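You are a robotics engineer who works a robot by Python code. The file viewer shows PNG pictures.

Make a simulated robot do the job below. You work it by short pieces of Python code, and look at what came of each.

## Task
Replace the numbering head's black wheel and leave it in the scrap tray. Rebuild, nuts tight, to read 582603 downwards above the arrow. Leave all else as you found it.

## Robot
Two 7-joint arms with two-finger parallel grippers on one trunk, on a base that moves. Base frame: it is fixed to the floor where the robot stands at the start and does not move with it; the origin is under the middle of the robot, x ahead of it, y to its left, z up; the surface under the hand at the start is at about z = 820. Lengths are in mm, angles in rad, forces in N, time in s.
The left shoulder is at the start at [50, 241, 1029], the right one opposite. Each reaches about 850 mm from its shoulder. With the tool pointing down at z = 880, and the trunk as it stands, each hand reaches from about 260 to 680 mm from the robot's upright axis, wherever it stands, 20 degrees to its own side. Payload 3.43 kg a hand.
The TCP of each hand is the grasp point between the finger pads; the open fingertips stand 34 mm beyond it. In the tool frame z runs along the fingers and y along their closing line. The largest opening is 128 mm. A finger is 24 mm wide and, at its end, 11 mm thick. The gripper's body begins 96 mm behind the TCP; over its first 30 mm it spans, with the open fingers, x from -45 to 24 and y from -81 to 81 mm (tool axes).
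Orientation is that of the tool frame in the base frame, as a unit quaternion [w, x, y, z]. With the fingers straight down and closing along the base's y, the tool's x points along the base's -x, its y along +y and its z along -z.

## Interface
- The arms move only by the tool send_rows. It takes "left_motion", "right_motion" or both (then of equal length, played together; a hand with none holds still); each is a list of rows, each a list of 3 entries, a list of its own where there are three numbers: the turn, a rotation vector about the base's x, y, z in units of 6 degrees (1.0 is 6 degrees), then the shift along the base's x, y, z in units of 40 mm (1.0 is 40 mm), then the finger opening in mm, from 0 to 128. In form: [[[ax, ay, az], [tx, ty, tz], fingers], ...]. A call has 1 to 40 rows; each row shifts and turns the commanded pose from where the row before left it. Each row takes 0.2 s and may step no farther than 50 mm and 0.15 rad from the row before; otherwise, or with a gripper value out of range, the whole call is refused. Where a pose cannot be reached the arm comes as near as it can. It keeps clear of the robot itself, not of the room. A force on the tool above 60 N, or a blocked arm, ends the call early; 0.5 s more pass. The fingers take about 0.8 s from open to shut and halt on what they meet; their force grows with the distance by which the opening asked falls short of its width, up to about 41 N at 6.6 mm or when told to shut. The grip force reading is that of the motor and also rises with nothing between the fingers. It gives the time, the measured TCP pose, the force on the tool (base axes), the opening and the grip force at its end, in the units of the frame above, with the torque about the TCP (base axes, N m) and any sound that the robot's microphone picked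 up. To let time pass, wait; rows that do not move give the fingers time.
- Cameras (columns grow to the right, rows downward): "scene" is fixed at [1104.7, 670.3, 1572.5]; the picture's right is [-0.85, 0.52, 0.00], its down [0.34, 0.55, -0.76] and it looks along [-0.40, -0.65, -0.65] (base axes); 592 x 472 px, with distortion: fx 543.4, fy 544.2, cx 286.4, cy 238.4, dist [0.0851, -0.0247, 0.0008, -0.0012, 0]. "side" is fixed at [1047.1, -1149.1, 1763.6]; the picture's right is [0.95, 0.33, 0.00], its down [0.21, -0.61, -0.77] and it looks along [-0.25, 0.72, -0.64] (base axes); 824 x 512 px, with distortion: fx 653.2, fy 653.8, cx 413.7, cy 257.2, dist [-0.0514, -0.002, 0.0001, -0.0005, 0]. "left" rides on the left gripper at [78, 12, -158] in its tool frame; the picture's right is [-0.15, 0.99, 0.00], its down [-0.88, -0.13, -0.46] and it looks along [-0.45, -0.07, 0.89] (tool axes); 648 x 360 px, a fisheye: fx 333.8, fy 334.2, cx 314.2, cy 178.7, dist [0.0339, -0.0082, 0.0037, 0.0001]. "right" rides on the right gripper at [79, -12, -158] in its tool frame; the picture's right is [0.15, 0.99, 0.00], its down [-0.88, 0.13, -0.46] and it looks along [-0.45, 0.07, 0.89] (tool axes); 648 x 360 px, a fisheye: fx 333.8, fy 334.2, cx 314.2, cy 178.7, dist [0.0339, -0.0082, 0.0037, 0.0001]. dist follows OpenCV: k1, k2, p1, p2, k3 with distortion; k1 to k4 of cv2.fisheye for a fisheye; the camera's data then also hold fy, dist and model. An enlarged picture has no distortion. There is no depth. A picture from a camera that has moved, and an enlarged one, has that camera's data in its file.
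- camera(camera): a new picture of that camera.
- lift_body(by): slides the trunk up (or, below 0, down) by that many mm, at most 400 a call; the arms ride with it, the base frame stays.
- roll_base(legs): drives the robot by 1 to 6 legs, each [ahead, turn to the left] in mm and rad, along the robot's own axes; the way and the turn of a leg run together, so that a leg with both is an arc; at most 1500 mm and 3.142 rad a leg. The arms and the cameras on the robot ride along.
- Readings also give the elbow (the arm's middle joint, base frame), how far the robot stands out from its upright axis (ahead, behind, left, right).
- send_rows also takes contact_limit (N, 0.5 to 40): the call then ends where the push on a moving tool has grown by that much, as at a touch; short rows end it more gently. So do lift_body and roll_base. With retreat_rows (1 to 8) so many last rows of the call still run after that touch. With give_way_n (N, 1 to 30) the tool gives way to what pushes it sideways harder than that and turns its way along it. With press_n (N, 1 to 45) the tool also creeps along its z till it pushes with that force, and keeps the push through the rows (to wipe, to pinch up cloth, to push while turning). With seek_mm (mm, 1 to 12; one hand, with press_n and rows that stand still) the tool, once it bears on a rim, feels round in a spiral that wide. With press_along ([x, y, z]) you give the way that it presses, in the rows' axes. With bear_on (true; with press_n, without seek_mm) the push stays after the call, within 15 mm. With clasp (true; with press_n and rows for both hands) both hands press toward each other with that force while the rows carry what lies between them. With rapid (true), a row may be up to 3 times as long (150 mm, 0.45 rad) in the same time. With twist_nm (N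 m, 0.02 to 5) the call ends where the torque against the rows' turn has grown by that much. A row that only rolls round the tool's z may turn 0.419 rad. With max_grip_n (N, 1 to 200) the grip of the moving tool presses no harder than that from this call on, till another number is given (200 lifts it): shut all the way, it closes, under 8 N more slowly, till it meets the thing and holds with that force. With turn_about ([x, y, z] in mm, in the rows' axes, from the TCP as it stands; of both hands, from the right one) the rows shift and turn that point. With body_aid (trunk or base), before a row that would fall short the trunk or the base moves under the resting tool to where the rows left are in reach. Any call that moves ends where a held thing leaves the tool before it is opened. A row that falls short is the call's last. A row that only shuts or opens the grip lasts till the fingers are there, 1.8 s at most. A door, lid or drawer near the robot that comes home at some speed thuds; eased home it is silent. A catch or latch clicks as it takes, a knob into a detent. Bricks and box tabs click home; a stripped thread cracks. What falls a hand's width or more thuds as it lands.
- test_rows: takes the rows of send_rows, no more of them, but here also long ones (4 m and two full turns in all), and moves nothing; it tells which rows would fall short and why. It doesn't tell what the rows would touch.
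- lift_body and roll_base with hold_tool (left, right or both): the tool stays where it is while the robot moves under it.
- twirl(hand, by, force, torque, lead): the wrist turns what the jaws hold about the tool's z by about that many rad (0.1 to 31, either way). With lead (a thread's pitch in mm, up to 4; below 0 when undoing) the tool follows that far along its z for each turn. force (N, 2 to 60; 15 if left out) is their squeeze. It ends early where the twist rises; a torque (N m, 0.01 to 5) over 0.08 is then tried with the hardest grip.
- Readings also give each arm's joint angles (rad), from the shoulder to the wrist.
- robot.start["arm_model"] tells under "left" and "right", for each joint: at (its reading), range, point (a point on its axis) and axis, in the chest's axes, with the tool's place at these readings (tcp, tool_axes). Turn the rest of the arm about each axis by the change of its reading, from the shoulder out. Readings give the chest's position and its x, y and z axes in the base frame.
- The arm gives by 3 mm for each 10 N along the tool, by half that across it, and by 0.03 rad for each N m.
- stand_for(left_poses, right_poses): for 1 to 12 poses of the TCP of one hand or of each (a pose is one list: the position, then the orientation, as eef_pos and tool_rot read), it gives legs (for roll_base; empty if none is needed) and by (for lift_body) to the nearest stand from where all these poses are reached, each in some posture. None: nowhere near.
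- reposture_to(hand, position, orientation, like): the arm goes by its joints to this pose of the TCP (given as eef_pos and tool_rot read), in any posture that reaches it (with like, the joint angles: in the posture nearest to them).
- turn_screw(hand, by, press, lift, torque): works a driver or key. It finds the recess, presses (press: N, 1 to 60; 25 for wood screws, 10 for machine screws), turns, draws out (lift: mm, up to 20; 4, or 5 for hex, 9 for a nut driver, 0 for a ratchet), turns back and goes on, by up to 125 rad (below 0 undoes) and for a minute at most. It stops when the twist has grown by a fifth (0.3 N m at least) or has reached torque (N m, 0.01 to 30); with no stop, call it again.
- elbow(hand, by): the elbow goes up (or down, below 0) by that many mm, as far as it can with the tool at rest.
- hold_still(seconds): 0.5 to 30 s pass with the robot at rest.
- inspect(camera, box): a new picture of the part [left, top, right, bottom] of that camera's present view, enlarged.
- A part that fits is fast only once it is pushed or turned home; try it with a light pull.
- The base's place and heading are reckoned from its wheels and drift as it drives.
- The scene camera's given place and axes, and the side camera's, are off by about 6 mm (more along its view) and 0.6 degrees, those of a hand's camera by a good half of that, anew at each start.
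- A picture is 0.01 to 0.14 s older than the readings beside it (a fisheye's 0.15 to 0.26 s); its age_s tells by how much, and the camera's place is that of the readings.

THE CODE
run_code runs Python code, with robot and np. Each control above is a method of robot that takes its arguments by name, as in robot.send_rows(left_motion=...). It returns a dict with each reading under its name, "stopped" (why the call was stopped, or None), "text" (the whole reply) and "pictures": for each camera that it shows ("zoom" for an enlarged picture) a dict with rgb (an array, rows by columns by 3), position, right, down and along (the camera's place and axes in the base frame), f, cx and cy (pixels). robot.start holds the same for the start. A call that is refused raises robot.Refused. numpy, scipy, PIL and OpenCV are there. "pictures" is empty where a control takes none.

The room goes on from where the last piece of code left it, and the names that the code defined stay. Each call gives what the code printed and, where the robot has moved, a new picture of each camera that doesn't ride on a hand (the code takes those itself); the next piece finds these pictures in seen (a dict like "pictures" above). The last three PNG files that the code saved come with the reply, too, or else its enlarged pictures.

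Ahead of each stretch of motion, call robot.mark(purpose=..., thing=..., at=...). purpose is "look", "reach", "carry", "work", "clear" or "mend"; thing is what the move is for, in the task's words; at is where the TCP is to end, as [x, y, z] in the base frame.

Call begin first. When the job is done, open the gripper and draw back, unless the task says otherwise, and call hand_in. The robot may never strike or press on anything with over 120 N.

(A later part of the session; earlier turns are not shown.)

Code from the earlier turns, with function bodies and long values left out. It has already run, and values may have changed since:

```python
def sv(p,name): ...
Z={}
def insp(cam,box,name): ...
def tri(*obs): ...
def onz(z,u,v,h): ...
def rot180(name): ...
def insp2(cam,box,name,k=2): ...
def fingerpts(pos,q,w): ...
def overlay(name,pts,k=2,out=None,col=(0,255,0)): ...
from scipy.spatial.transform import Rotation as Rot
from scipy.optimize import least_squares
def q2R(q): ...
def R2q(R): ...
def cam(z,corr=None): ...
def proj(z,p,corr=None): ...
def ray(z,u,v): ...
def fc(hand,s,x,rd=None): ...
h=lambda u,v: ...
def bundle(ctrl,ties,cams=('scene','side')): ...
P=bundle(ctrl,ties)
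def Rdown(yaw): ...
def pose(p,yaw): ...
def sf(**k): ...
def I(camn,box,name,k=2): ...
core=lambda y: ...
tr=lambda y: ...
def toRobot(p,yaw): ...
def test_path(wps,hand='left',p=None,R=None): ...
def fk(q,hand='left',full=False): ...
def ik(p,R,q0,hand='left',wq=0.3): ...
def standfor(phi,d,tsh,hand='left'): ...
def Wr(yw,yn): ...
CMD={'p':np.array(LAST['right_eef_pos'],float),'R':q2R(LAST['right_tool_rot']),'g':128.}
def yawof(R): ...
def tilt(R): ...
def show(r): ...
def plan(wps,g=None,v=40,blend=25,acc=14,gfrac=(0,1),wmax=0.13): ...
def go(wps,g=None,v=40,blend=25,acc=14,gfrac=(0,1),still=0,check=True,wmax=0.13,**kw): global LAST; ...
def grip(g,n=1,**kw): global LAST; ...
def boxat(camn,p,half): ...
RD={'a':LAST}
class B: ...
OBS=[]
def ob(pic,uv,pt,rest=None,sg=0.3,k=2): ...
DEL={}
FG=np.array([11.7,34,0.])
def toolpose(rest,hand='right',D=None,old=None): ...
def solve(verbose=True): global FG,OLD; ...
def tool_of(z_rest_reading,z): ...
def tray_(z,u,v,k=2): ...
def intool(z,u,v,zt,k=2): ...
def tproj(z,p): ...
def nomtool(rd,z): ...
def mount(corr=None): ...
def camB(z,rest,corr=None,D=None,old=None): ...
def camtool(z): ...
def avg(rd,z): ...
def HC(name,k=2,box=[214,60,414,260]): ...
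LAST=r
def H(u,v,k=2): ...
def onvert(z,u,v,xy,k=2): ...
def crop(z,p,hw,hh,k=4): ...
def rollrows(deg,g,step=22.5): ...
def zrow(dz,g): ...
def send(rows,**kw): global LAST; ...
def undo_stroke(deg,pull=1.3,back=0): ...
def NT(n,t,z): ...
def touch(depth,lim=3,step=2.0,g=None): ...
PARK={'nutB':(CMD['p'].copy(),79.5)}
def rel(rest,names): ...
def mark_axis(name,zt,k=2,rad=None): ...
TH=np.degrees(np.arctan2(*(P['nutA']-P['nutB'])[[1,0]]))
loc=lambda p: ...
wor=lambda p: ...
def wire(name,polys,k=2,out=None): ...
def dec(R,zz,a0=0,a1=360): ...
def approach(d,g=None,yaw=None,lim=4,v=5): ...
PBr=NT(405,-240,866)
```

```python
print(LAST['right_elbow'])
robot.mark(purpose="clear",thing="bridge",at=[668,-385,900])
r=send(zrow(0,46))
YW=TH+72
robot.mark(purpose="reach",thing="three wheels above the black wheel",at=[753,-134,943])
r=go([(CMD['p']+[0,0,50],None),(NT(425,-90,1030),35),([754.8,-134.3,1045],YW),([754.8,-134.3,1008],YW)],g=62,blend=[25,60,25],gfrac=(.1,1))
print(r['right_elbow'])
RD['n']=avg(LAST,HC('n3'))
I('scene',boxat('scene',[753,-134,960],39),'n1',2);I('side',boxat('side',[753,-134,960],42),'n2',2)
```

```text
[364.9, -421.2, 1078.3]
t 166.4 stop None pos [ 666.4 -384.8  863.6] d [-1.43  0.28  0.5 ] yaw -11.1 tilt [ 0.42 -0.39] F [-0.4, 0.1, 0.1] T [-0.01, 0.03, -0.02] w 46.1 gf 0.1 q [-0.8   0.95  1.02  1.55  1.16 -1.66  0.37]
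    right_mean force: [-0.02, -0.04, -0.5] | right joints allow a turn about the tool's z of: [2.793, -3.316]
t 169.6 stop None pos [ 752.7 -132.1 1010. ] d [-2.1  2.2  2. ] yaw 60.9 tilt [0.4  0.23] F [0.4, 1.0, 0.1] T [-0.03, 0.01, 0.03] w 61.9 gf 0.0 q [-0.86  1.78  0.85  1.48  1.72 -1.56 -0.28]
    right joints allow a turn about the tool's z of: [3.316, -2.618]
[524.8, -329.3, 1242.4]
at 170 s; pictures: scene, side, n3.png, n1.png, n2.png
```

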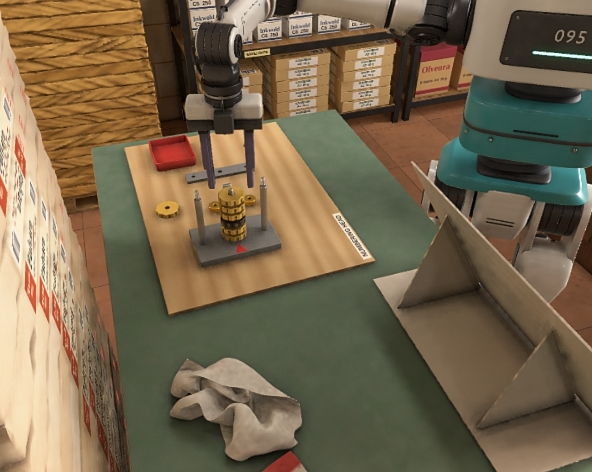

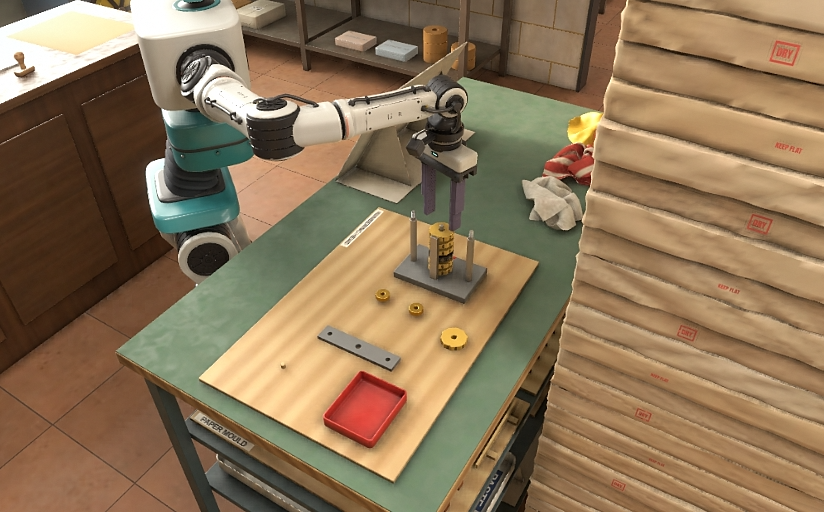

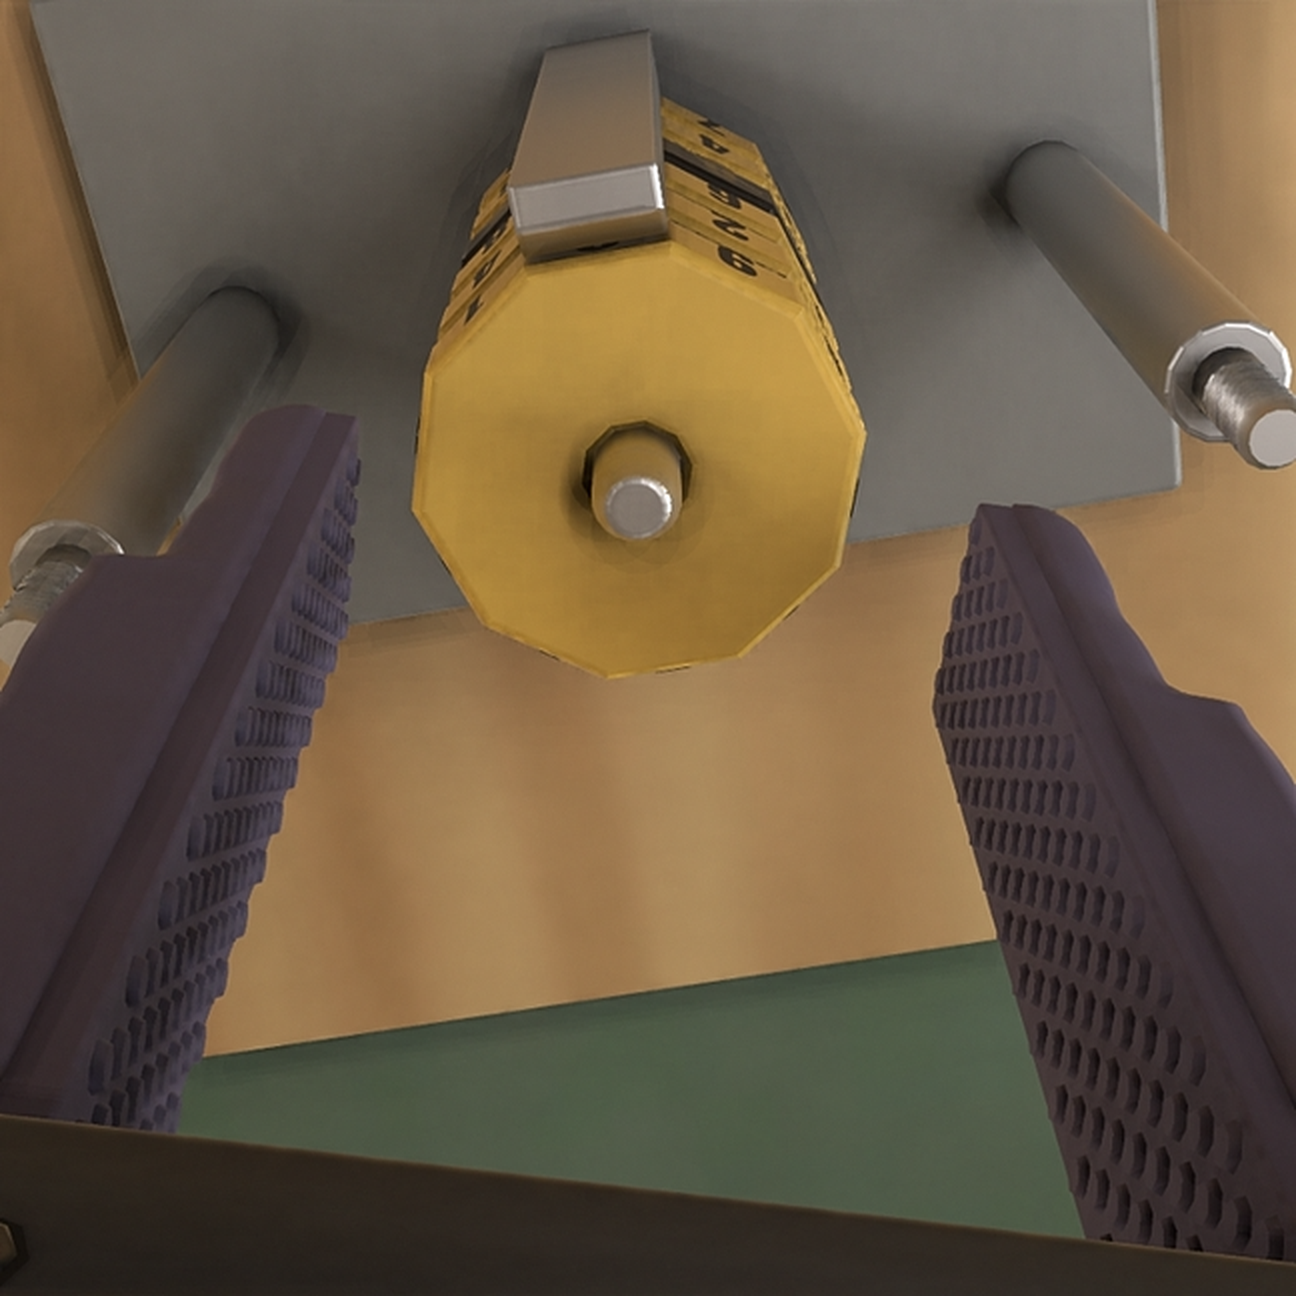

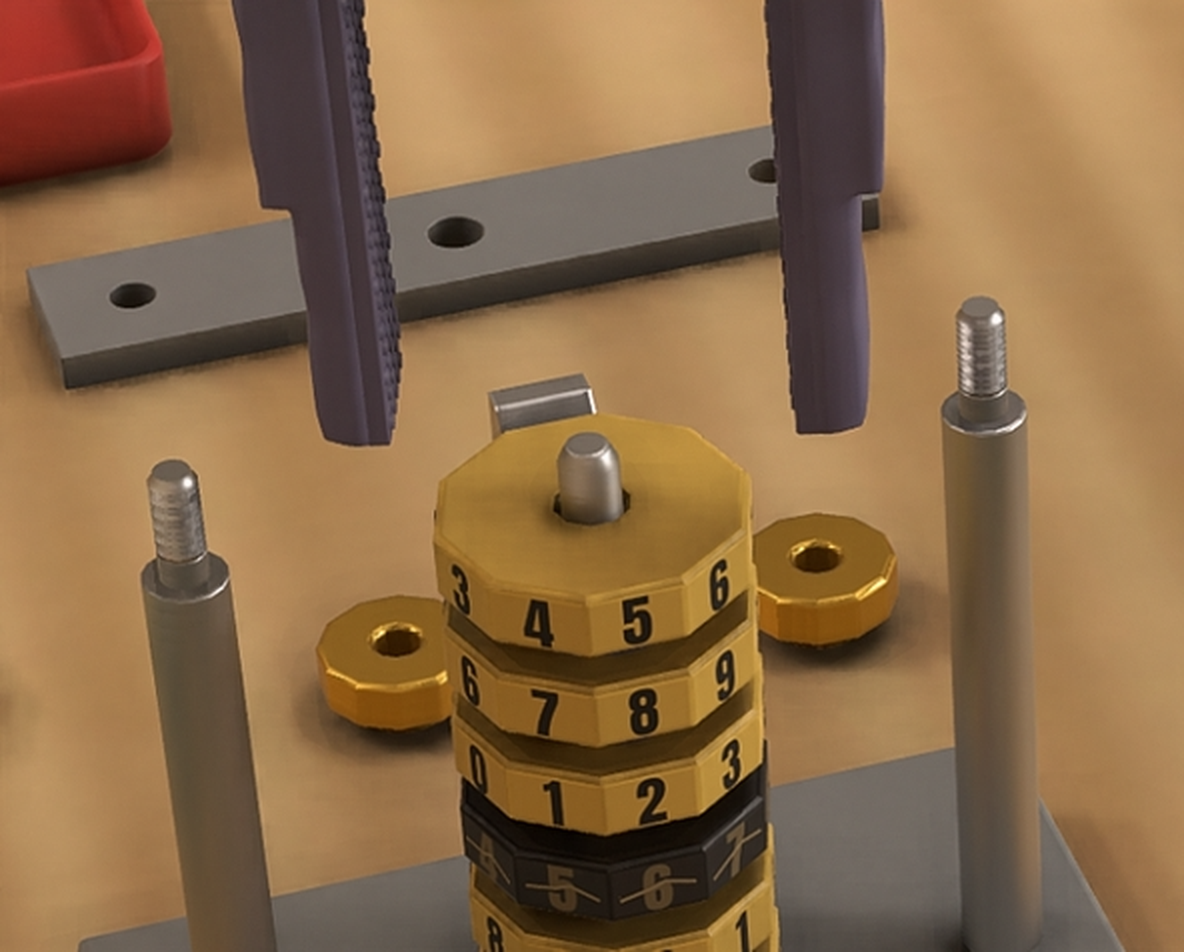

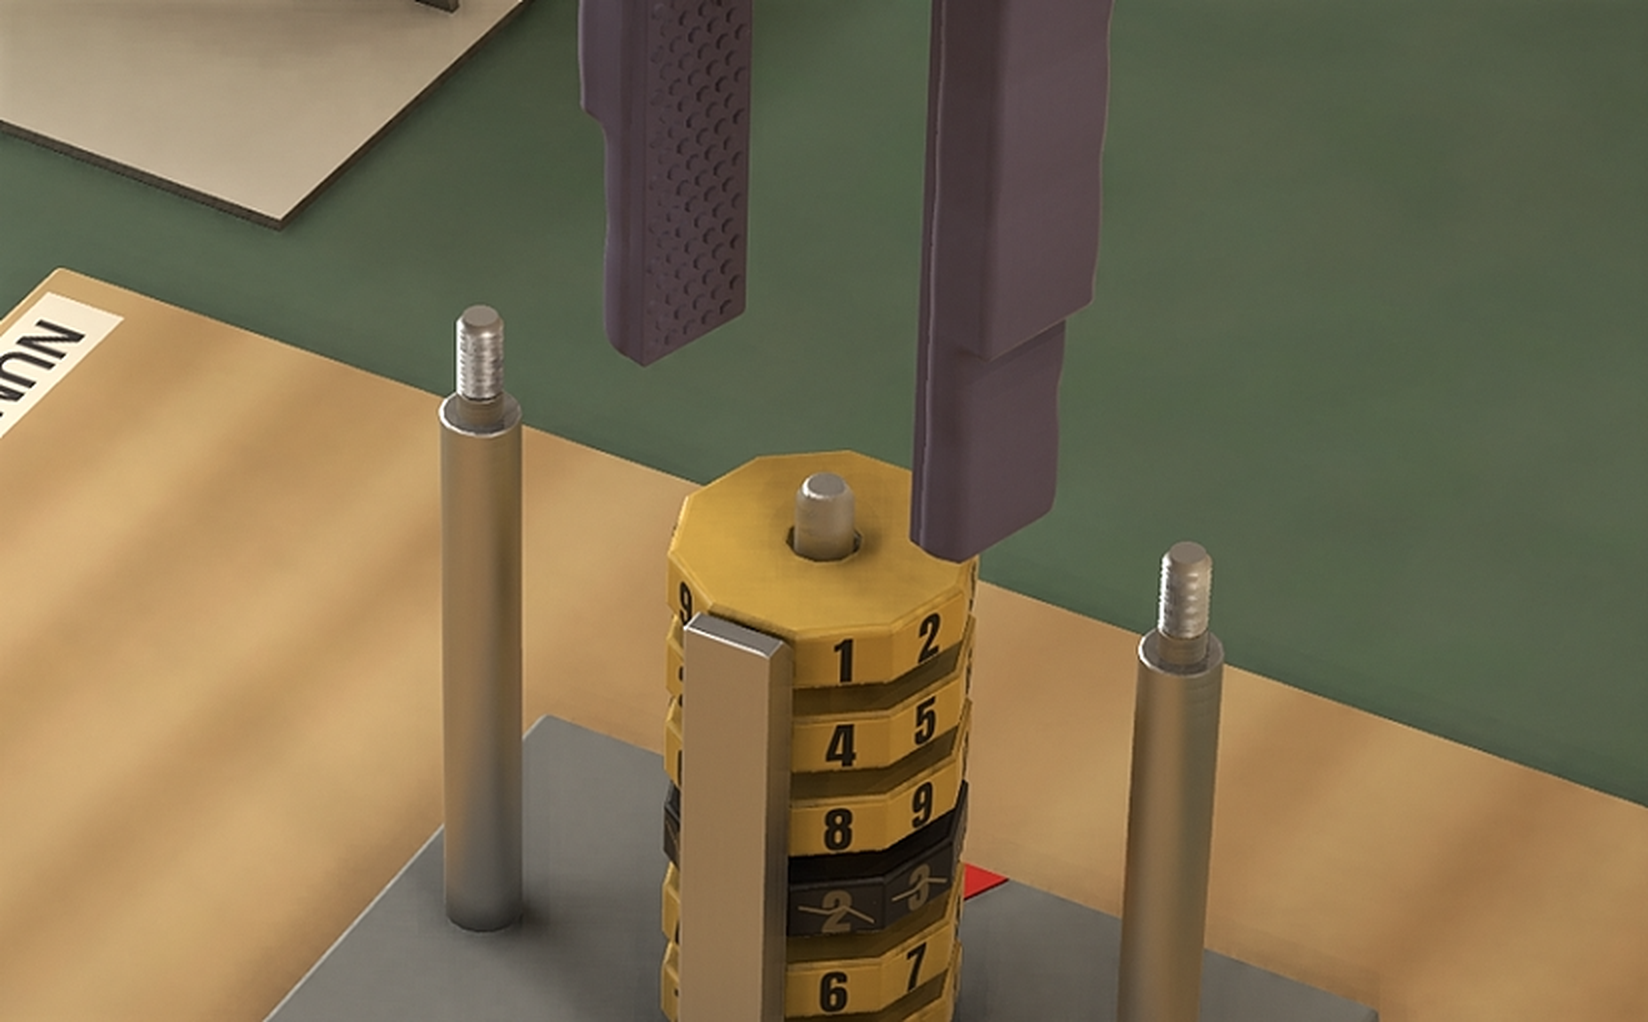

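```python
for pic,uv,f_ in (('n1',(390,445),(-1,-1)),('n1',(797,433),(1,-1)),('n2',(644,367),(1,1)),('n2',(746,308),(1,-1)),('n2',(910,540),(-1,1)),('n3',(357,417),(-1,1)),('n3',(979,505),(1,1)),('n3',(934,703),(1,-1))):
    ob(pic,uv,('f','right')+f_,'n',0.25)
P['k+']=wor([8,-33.6,955.8]);P['k-']=wor([-8,-33.6,955.8]);P['kb+']=wor([8,-33.6,845.5]);P['kb-']=wor([-8,-33.6,845.5])
for pic,uv,n in (('n3',(637,508),'pin'),('n1',(588,444),'pin'),('n2',(825,485),'pin'),('n1',(172,470),'studA'),('n2',(1187,553),'studA'),('n1',(980,307),'studB'),('n2',(481,316),'studB'),('n3',(1274,437),'studB'),
   ('n3',(1181,486),'b-+'),('n2',(546,715),'b-+'),('n3',(508,187),'k+'),('n3',(661,164),'k-'),('n2',(769,657),'k+'),('n2',(684,628),'k-'),('n1',(489,393),'k+'),('n1',(584,374),'k-'),('n3',(548,47),'kb+'),('n3',(649,31),'kb-'),('d4',(764,864),'kb+'),('d4',(659,827),'kb-')):
    ob(pic,uv,n,'n',0.3)
solve()
p2,R2=rel('n',['pin','studA','studB']);TC=mount()
TH=np.degrees(np.arctan2(*(P['studA']-P['studB'])[[1,0]]));RH=Rot.from_euler('z',TH,degrees=True).as_matrix();OH=np.array([*P['pin'][:2],0]);print(TH,[loc(P[n]) for n in('k+','k-','kb+','kb-','studA','studB')])
def wpts(name,rest,uvs,zz,k=2):
    z=Z[name];o,Rc=camB(z,rest);out=[]
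    for u,v in uvs:
        u,v=H(u,v,k);d=Rc@np.array([(u-z['cx'])/z['f'],(v-z['cy'])/z['f'],1]);out.append(o+d*(zz-o[2])/d[2])
    return np.array(out)
V=wpts('n3','n',[(413,510),(486,626),(607,678),(741,656),(840,567),(866,431)],953.8)
print([ (round(float(np.linalg.norm(loc(v)[:2])),2),round(float(np.degrees(np.arctan2(loc(v)[1],loc(v)[0]))),1)) for v in V])
d=P['pin']-p2;d[2]=909+34-p2[2];print(d)
```

```text
cost 58.54577981975115 n 142
scene [-1.57 -1.54  0.57] [ 0.01 -0.51 -0.13]
side [-1.48 -0.69  7.06] [ 0.   -0.06  0.23]
right [-0.58  5.74 -2.33] [0.04 0.02 0.12]
FG [11.35 34.07  0.89] OLD [-1.76  0.92] -0.09111743107432715
0 [-0.09  0.05  0.03] [-0.03 -0.    0.02]
a [ 0.31  0.18 -0.07] [-0.06  0.04 -0.  ]
b [ 0.55 -0.56  0.18] [-0.01  0.01 -0.02]
f [0.18 0.56 0.16] [-0.09 -0.04  0.07]
j [-0.47 -0.44 -0.24] [-0.    0.05  0.  ]
n [-0.45  0.22 -0.09] [-0.05 -0.02 -0.04]
  res ('scene', 'tray-+', None, array([-0.77,  0.51]))
  res ('side', 'tray-+', None, array([-0.8 , -0.48]))
  res ('side', ('f', 'right', 1, 1), '0', array([ 0.77, -0.39]))
  res ('side', ('f', 'left', 1, 1), '0', array([ 0.81, -0.08]))
  res ('right', ('f', 'right', -1, -1), '0', array([ 0.04, -0.78]))
  res ('right', ('f', 'right', 1, -1), '0', array([-0.82, -0.22]))
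true tool [ 752.26 -131.45 1010.16] yaw 60.9 [0.32 0.17] cmd [ 754.8 -134.3 1008. ]
pin [ 753.12 -134.15  965.65] in tool [ 2.1  -2.3  44.49] minus tool [  0.86  -2.7  -44.51]
studA [ 817.88 -146.86  976.78] in tool [-18.31 -65.01  33.1 ] minus tool [ 65.62 -15.41 -33.38]
studB [ 688.63 -121.69  976.57] in tool [22.52 60.17 33.83] minus tool [-63.63   9.76 -33.59]
-11.020745772288992 [array([  7.9 , -33.79, 955.65]), array([ -8.12, -33.54, 955.56]), array([  7.83, -33.43, 846.77]), array([ -7.98, -33.11, 846.16]), array([ 66.  ,  -0.1 , 976.78]), array([-65.68,  -0.1 , 976.57])]
[(25.88, -0.1), (25.77, 36.7), (25.69, 72.1), (25.74, 108.6), (26.1, 144.2), (26.13, -179.1)]
[  0.86  -2.7  -67.16]
at 170 s; pictures: none, as the robot has not moved
```

```python
YW=TH+72
r=go([(CMD['p']+[0.86,-2.7,-15],YW),(CMD['p']+[0.86,-2.7,-67.2],YW)],g=58,v=18,acc=7,blend=8,gfrac=(.6,1))
RD['o']=avg(LAST,HC('o3',box=[194,80,434,320]))
I('scene',boxat('scene',[753,-134,930],39),'o1',2);I('side',boxat('side',[753,-134,930],42),'o2',2)
def fingers_overlay(name,rest,out=None):
    p,R,p2,R2=toolpose(rest);w=RD[rest]['right_grip_width']/2+FG[2]
    wire(name,[np.array([p2+R2@np.array([x*FG[0],s*w,zz]) for x,zz in((-1,0),(-1,FG[1]),(1,FG[1]),(1,0))]) for s in(-1,1)],out=out)
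print(RD['o']['right_eef_pos'])
```

```text
t 171.3 stop None pos [ 752.  -136.6  942.7] d [-3.66  0.4   1.9 ] yaw 60.9 tilt [0.4  0.23] F [-1.3, 0.1, 0.9] T [-0.06, 0.01, -0.01] w 57.8 gf 0.1 q [-0.87  1.8   0.64  1.5   1.75 -1.34 -0.29]
    right joints allow a turn about the tool's z of: [3.316, -2.618]
[np.float64(752.0865108440369), np.float64(-136.34622021374884), np.float64(942.1999998676853)]
at 171 s; pictures: scene, side, o3.png, o1.png, o2.png
```

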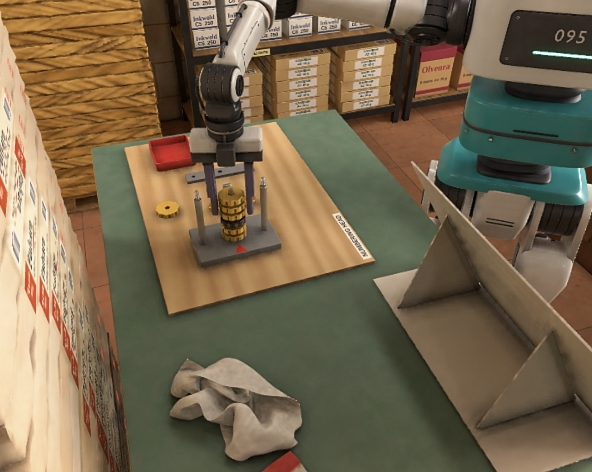

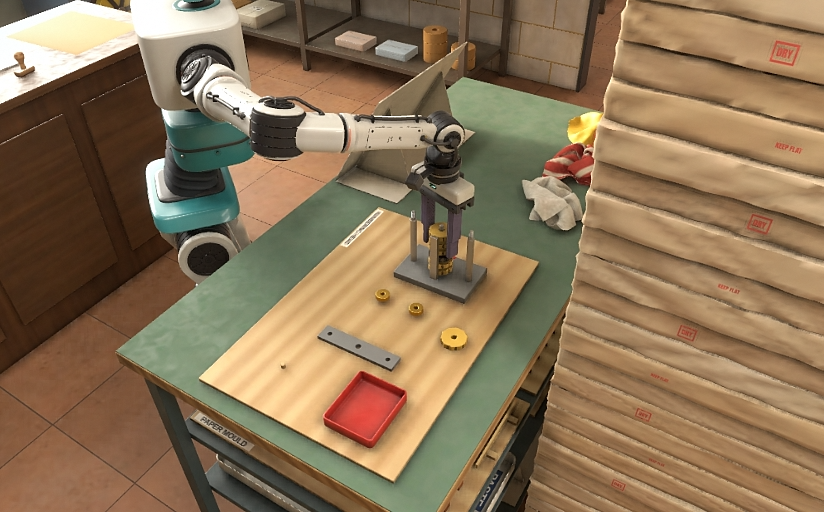

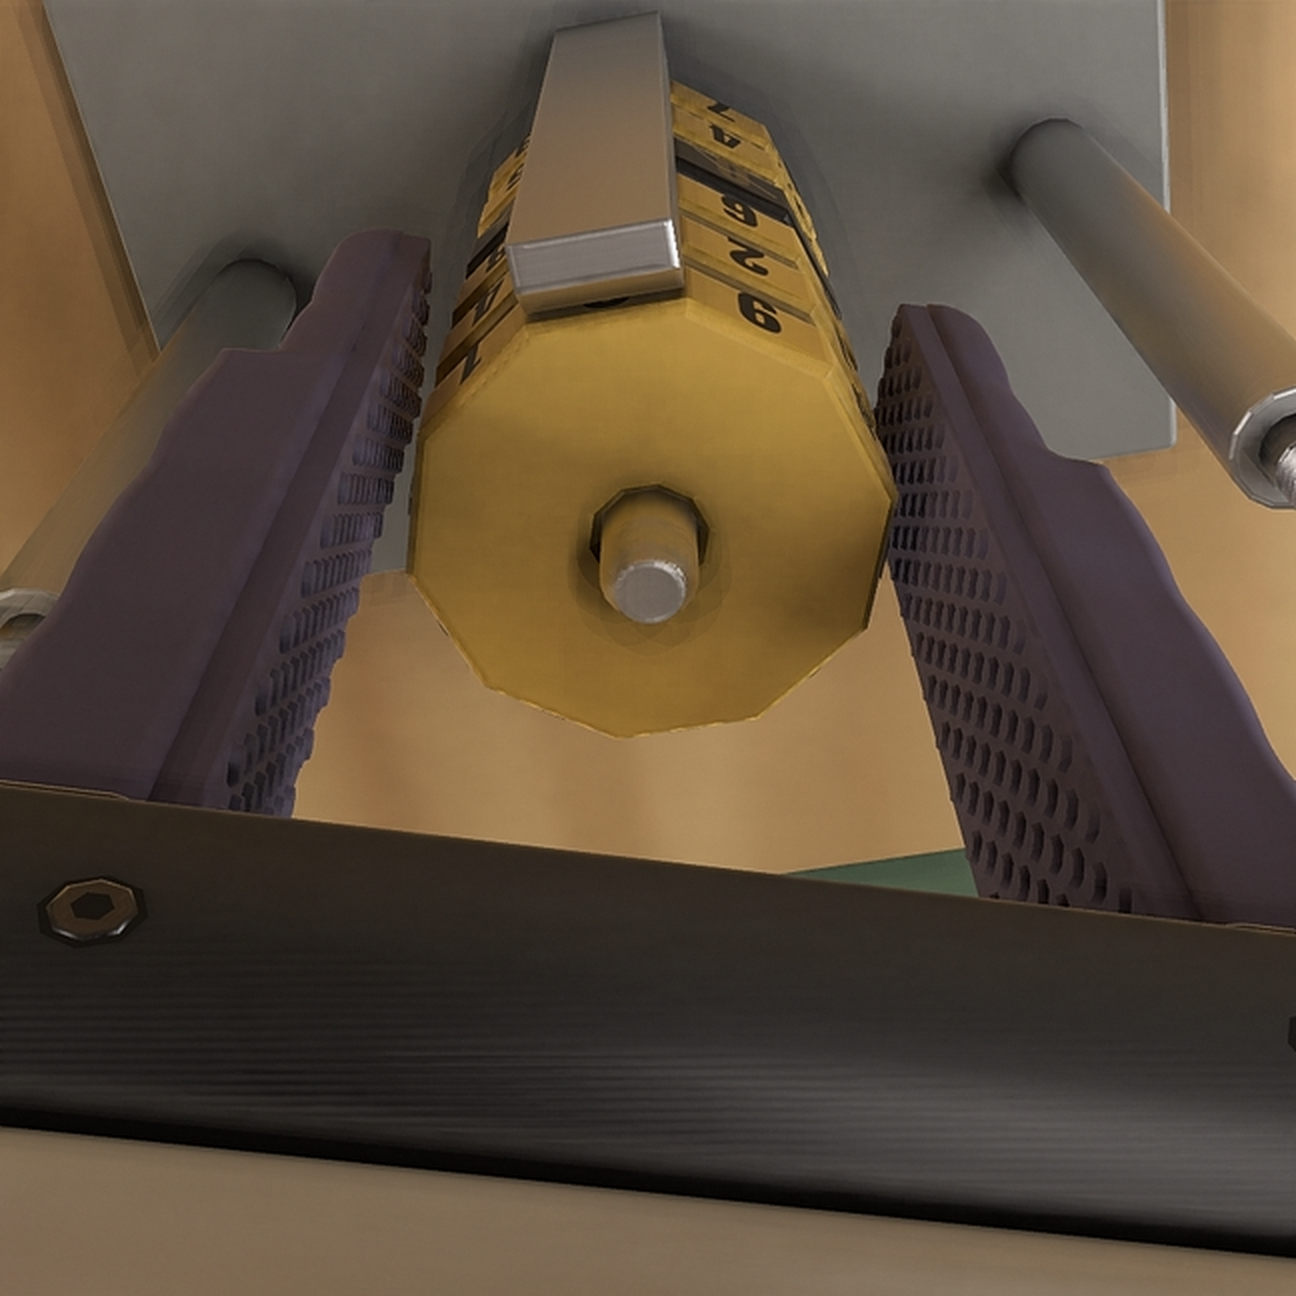

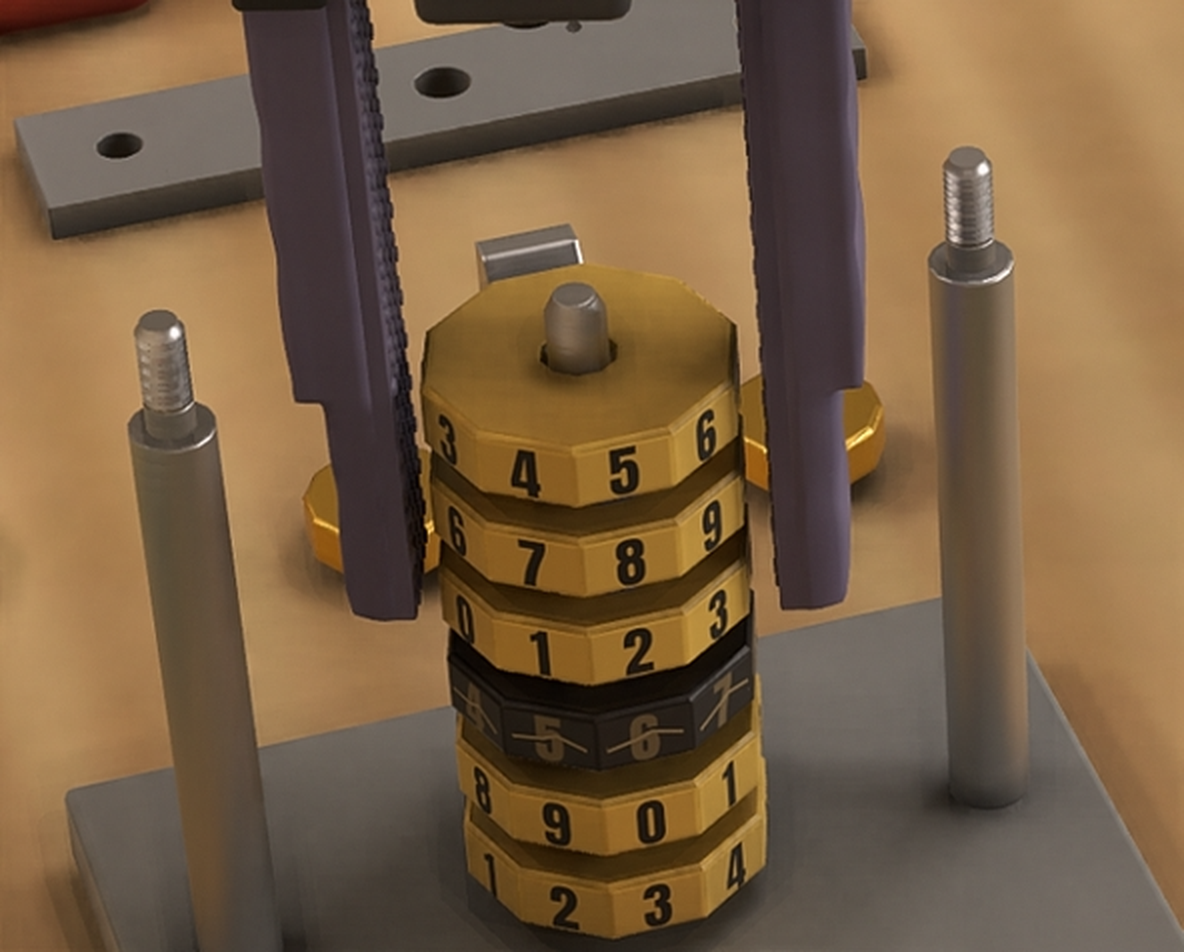

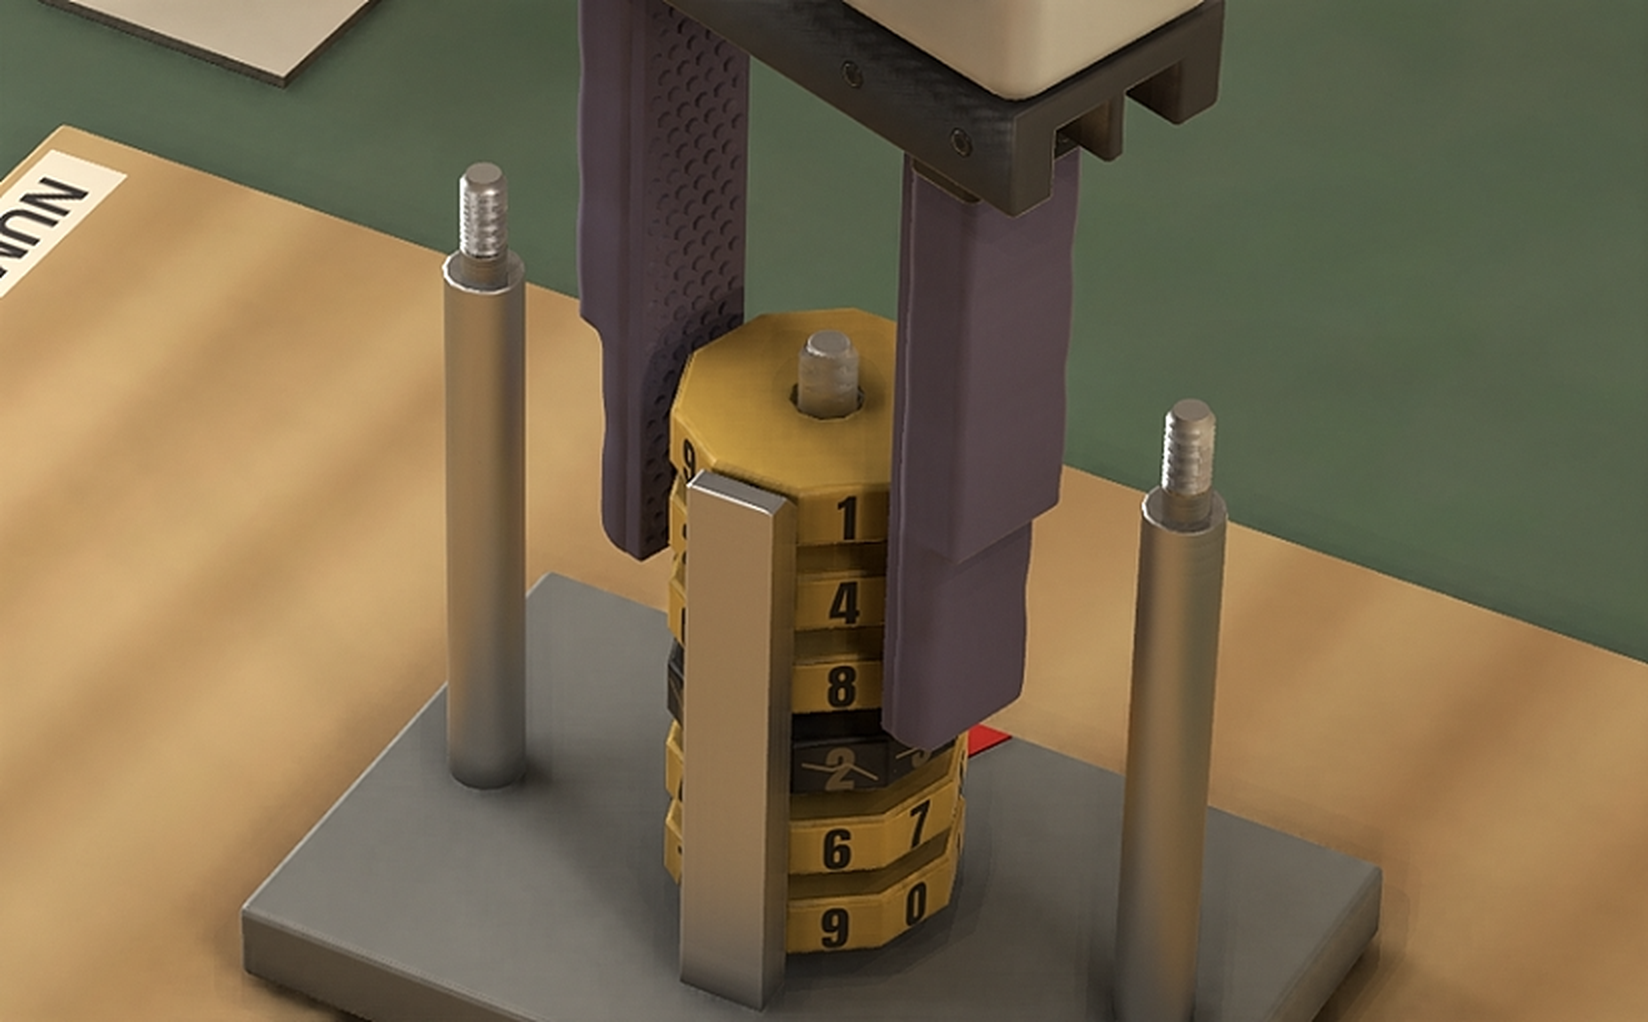

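```python
def locate(rest,obs,keep=True):
    """fit only the tool's pose from landmarks (hand camera) and finger corners (fixed cameras)"""
    n0_=len(OBS)
    for pic,uv,pt in obs: ob(pic,uv,pt if isinstance(pt,str) else ('f','right')+pt,rest,0.25)
    mine=OBS[n0_:]
    if not keep: del OBS[n0_:]
    def f(d):
        D={rest:d};r=list(d/[.9,.9,.9,.002,.002,.002])
        for z,uv,pt,_,sg in mine:
            if isinstance(pt,str): p=P[pt]
            else:
                _,_,p2,R2=toolpose(rest,'right',D);p=p2+R2@np.array([pt[3]*FG[0],pt[2]*(RD[rest]['right_grip_width']/2+FG[2]),FG[1]])
            o,Rc=camB(z,rest,None,D);q=(p-o)@Rc;r+=list((q[:2]/q[2]-(uv-[z['cx'],z['cy']])/z['f'])*q[2]/sg)
        return np.array(r)
    s=least_squares(f,np.zeros(6),x_scale=[1,1,1,.002,.002,.002]);DEL[rest]=s.x;print('res mm',s.fun[6:]*.25)
locate('o',[('o3',(649,592),'pin'),('o3',(507,245),'k+'),('o3',(674,219),'k-'),('o3',(556,29),'kb+'),('o3',(659,12),'kb-'),('o3',(1176,446),'b-+'),('o1',(417,618),(-1,-1)),('o1',(782,609),(1,-1)),('o2',(641,561),(1,1)),('o2',(883,729),(-1,1))])
p2,R2=rel('o',['pin'])
```

```text
res mm [ 0.16 -0.07 -0.05 -0.01  0.03 -0.04  0.32  0.15  0.11  0.17 -0.44 -0.31
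 -0.02  0.18  0.06  0.07 -0.08  0.17 -0.06 -0.08]
true tool [ 751.55 -136.19  942.48] yaw 60.9 [0.36 0.11] cmd [ 755.66 -137.    940.8 ]
pin [ 753.12 -134.15  965.65] in tool [ -2.65  -0.27 -23.15] minus tool [ 1.57  2.04 23.16]
at 171 s; pictures: none, as the robot has not moved
```

```python
r=send([[[0,0,0],[1.2/40,1.7/40,0.2/40],54.]]+zrow(0,0)*3)
pSt_cmd=CMD['p'].copy()
PS=NT(440,-168,866)
robot.mark(purpose="carry",thing="three wheels above the black wheel",at=[float(a) for a in PS])
r=send(zrow(2,0)+zrow(4,0)*5+zrow(0,0)*2,contact_limit=20)
RD['p']=avg(LAST,HC('p3',1.5,box=[194,80,434,320]))
I('scene',boxat('scene',[753,-134,930],39),'p1',2);I('side',boxat('side',[753,-134,930],42),'p2',1.5)
```

```text
t 172.4 stop None pos [ 753.5 -135.3  941.9] d [-3.36  0.    0.9 ] yaw 60.9 tilt [0.18 0.37] F [-1.9, -3.5, 0.8] T [0.02, -0.02, 0.02] w 49.9 gf 40.9 q [-0.88  1.81  0.64  1.49  1.75 -1.33 -0.29]
    right_mean force: [-1.6, -2.03, 0.65] | right joints allow a turn about the tool's z of: [3.316, -2.618]
t 174.2 stop None pos [ 753.6 -134.7  962.5] d [-3.26  0.6  -0.5 ] yaw 60.9 tilt [0.18 0.37] F [-1.8, -1.5, -6.7] T [-0.02, 0.01, 0.04] w 49.9 gf 41.9 q [-0.82  1.8   0.65  1.49  1.75 -1.4  -0.29]
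    right_mean force: [-2.09, -1.27, -6.48] | right joints allow a turn about the tool's z of: [3.316, -2.618]
at 174 s; pictures: scene, side, p3.png, p1.png, p2.png
```

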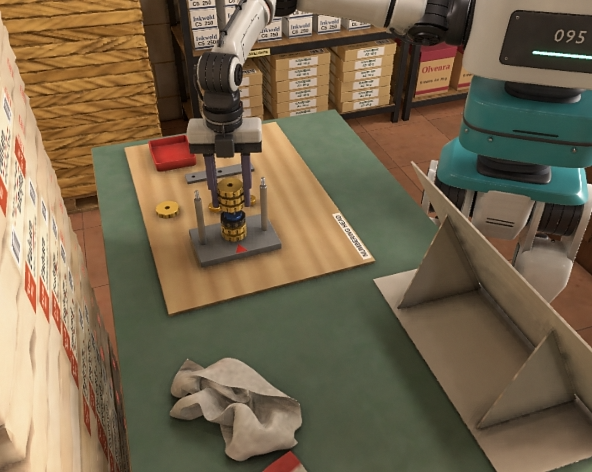

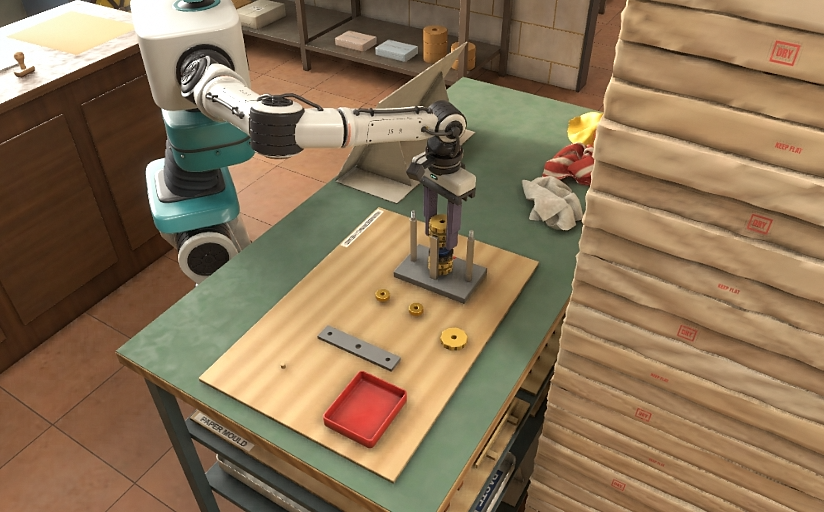

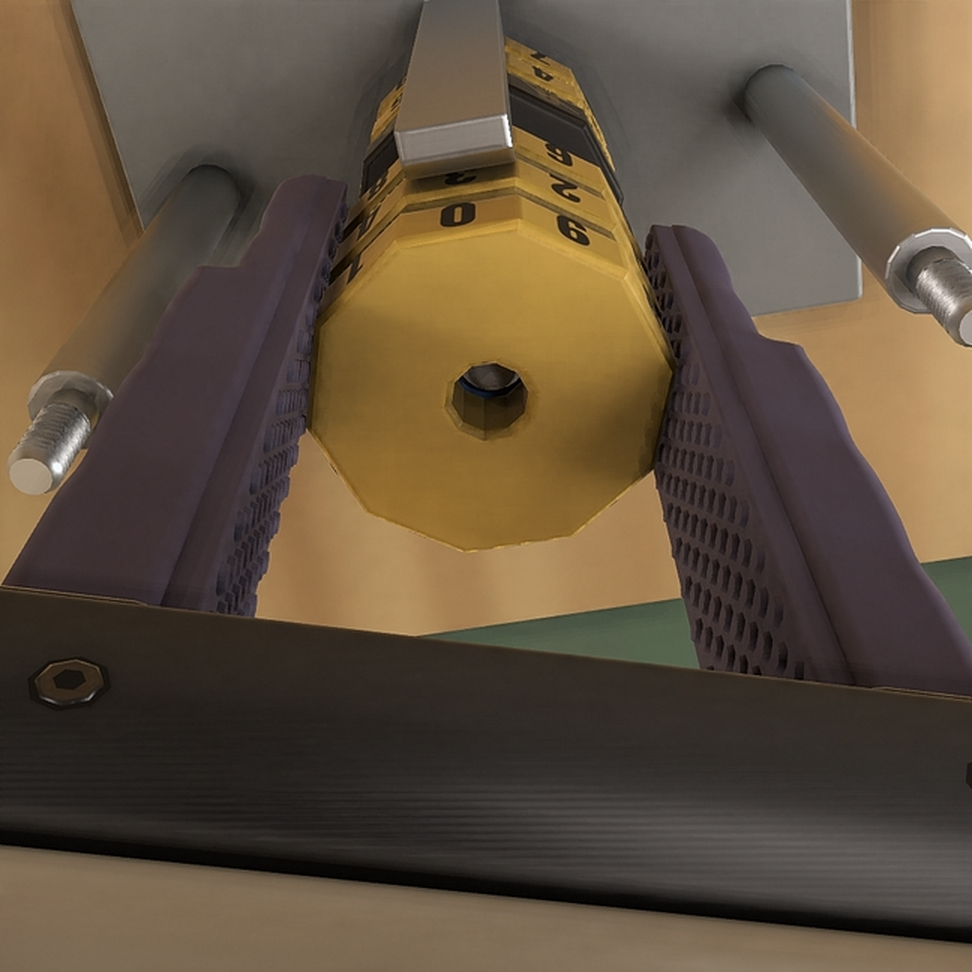

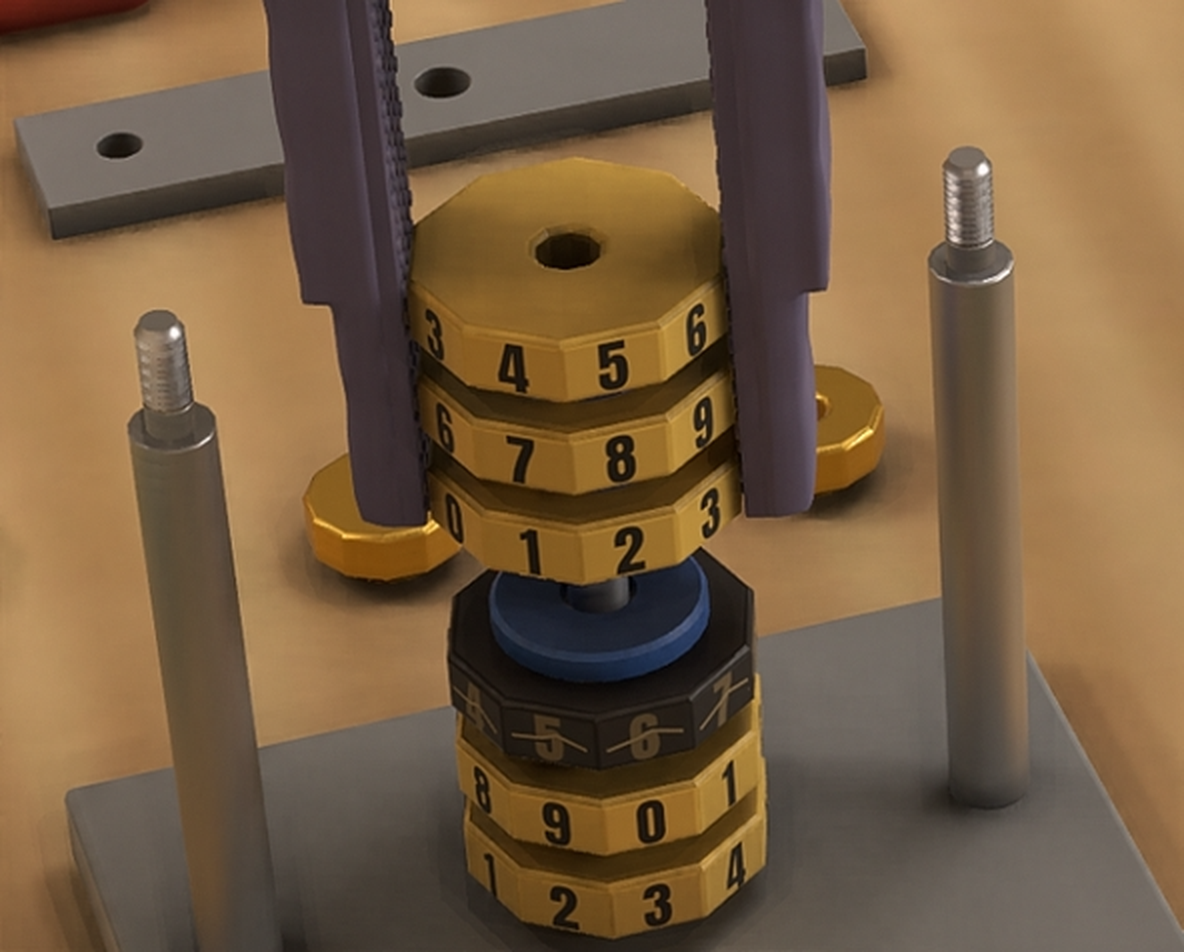

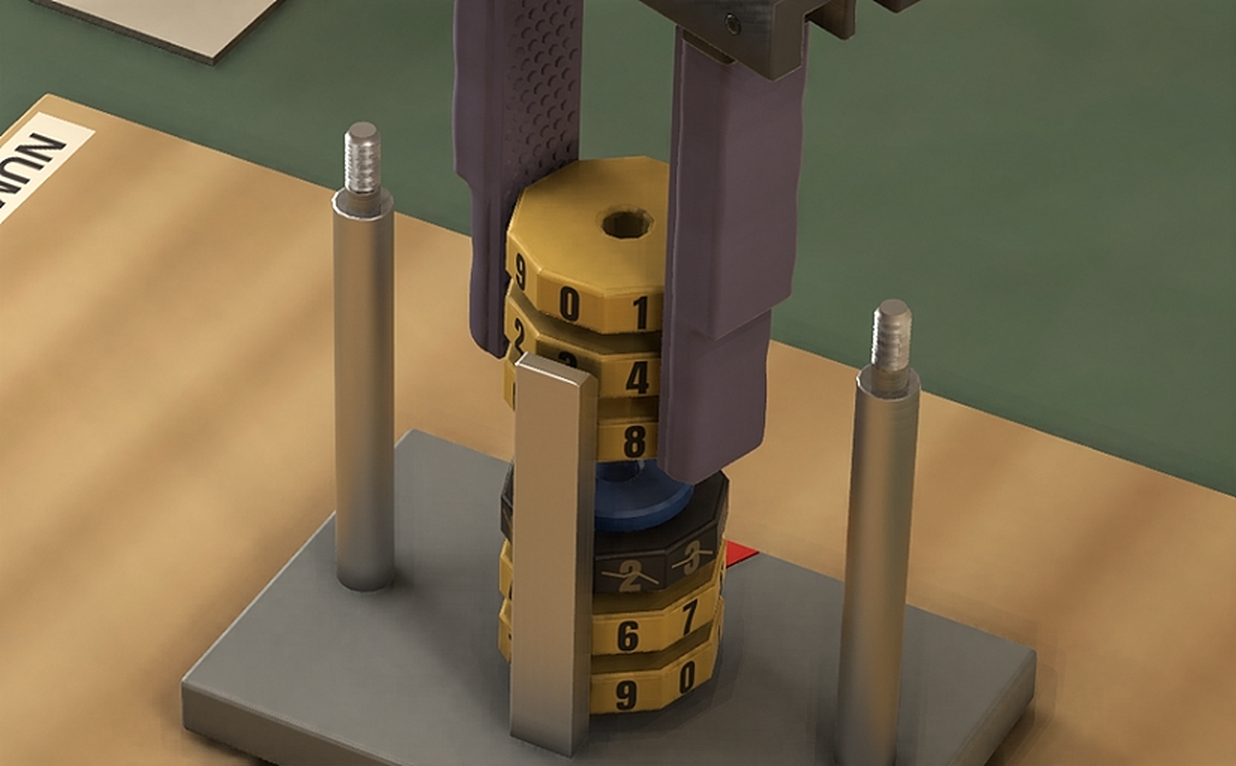

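```python
r=send([[[0,0,0],[-0.3/40,-0.2/40,5/40],0.]]+zrow(5,0)*9,contact_limit=12)
ref_stack={'cmd':CMD['p'].copy()}
RD['q']=avg(LAST,HC('q3',1.5,box=[194,80,434,320]))
I('scene',boxat('scene',[753,-134,980],39),'q1',1.5)
if not r['stopped']:
    r=go([(CMD['p']+[0,0,12],None),(NT(440,-120,1020),None),(NT(440,-168,940),None),(NT(440,-168,871),None)],blend=[10,60,40],v=30,acc=8)
    r=touch(13,lim=5);PARK['stack']=(CMD['p'].copy(),YW);print(r['right_elbow'])
    HC('r3_',1.5,box=[194,80,434,320]);I('side',boxat('side',NT(440,-168,860),42),'r2_',1.5)
```

```text
t 176.8 stop None pos [ 755.  -135.6 1013.5] d [-1.56 -0.1   0.5 ] yaw 60.8 tilt [0.14 0.21] F [0.2, -0.3, -5.9] T [0.02, 0.0, 0.03] w 49.9 gf 40.9 q [-0.71  1.81  0.67  1.47  1.76 -1.53 -0.3 ]
    right joints allow a turn about the tool's z of: [3.316, -2.618]
t 179.8 stop None pos [ 712.9 -322.3  872. ] d [-3.95 -0.51  1.  ] yaw 60.8 tilt [0.14 0.21] F [0.8, 1.2, -6.0] T [0.0, -0.01, -0.01] w 49.9 gf 41.1 q [-0.63  1.14  0.76  1.48  1.23 -1.62 -0.73]
    right joints allow a turn about the tool's z of: [4.014, -2.269]
t 181.8 stop stopped in row 7 (right hand): the force on the tool changed by as much as was asked; the commanded pose now lies on the row's line, as far along as the tool got pos [ 714.4 -321.8  864.6] d [-2.45 -0.01 -6.4 ] yaw 60.8 tilt [0.14 0.21] F [-1.0, 1.1, -4.4] T [0.02, -0.02, 0.02] w 49.9 gf 41.1 q [-0.62  1.14  0.73  1.46  1.23 -1.6  -0.73]
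    right joints allow a turn about the tool's z of: [4.014, -2.269] | stopped in row 7 (right hand): the force on the tool changed by as much as was asked; the commanded pose now lies on the row's line, as far along as the tool got
[425.7, -401.9, 1101.2]
at 182 s; pictures: scene, side, q1.png, r3_.png, r2_.png
```

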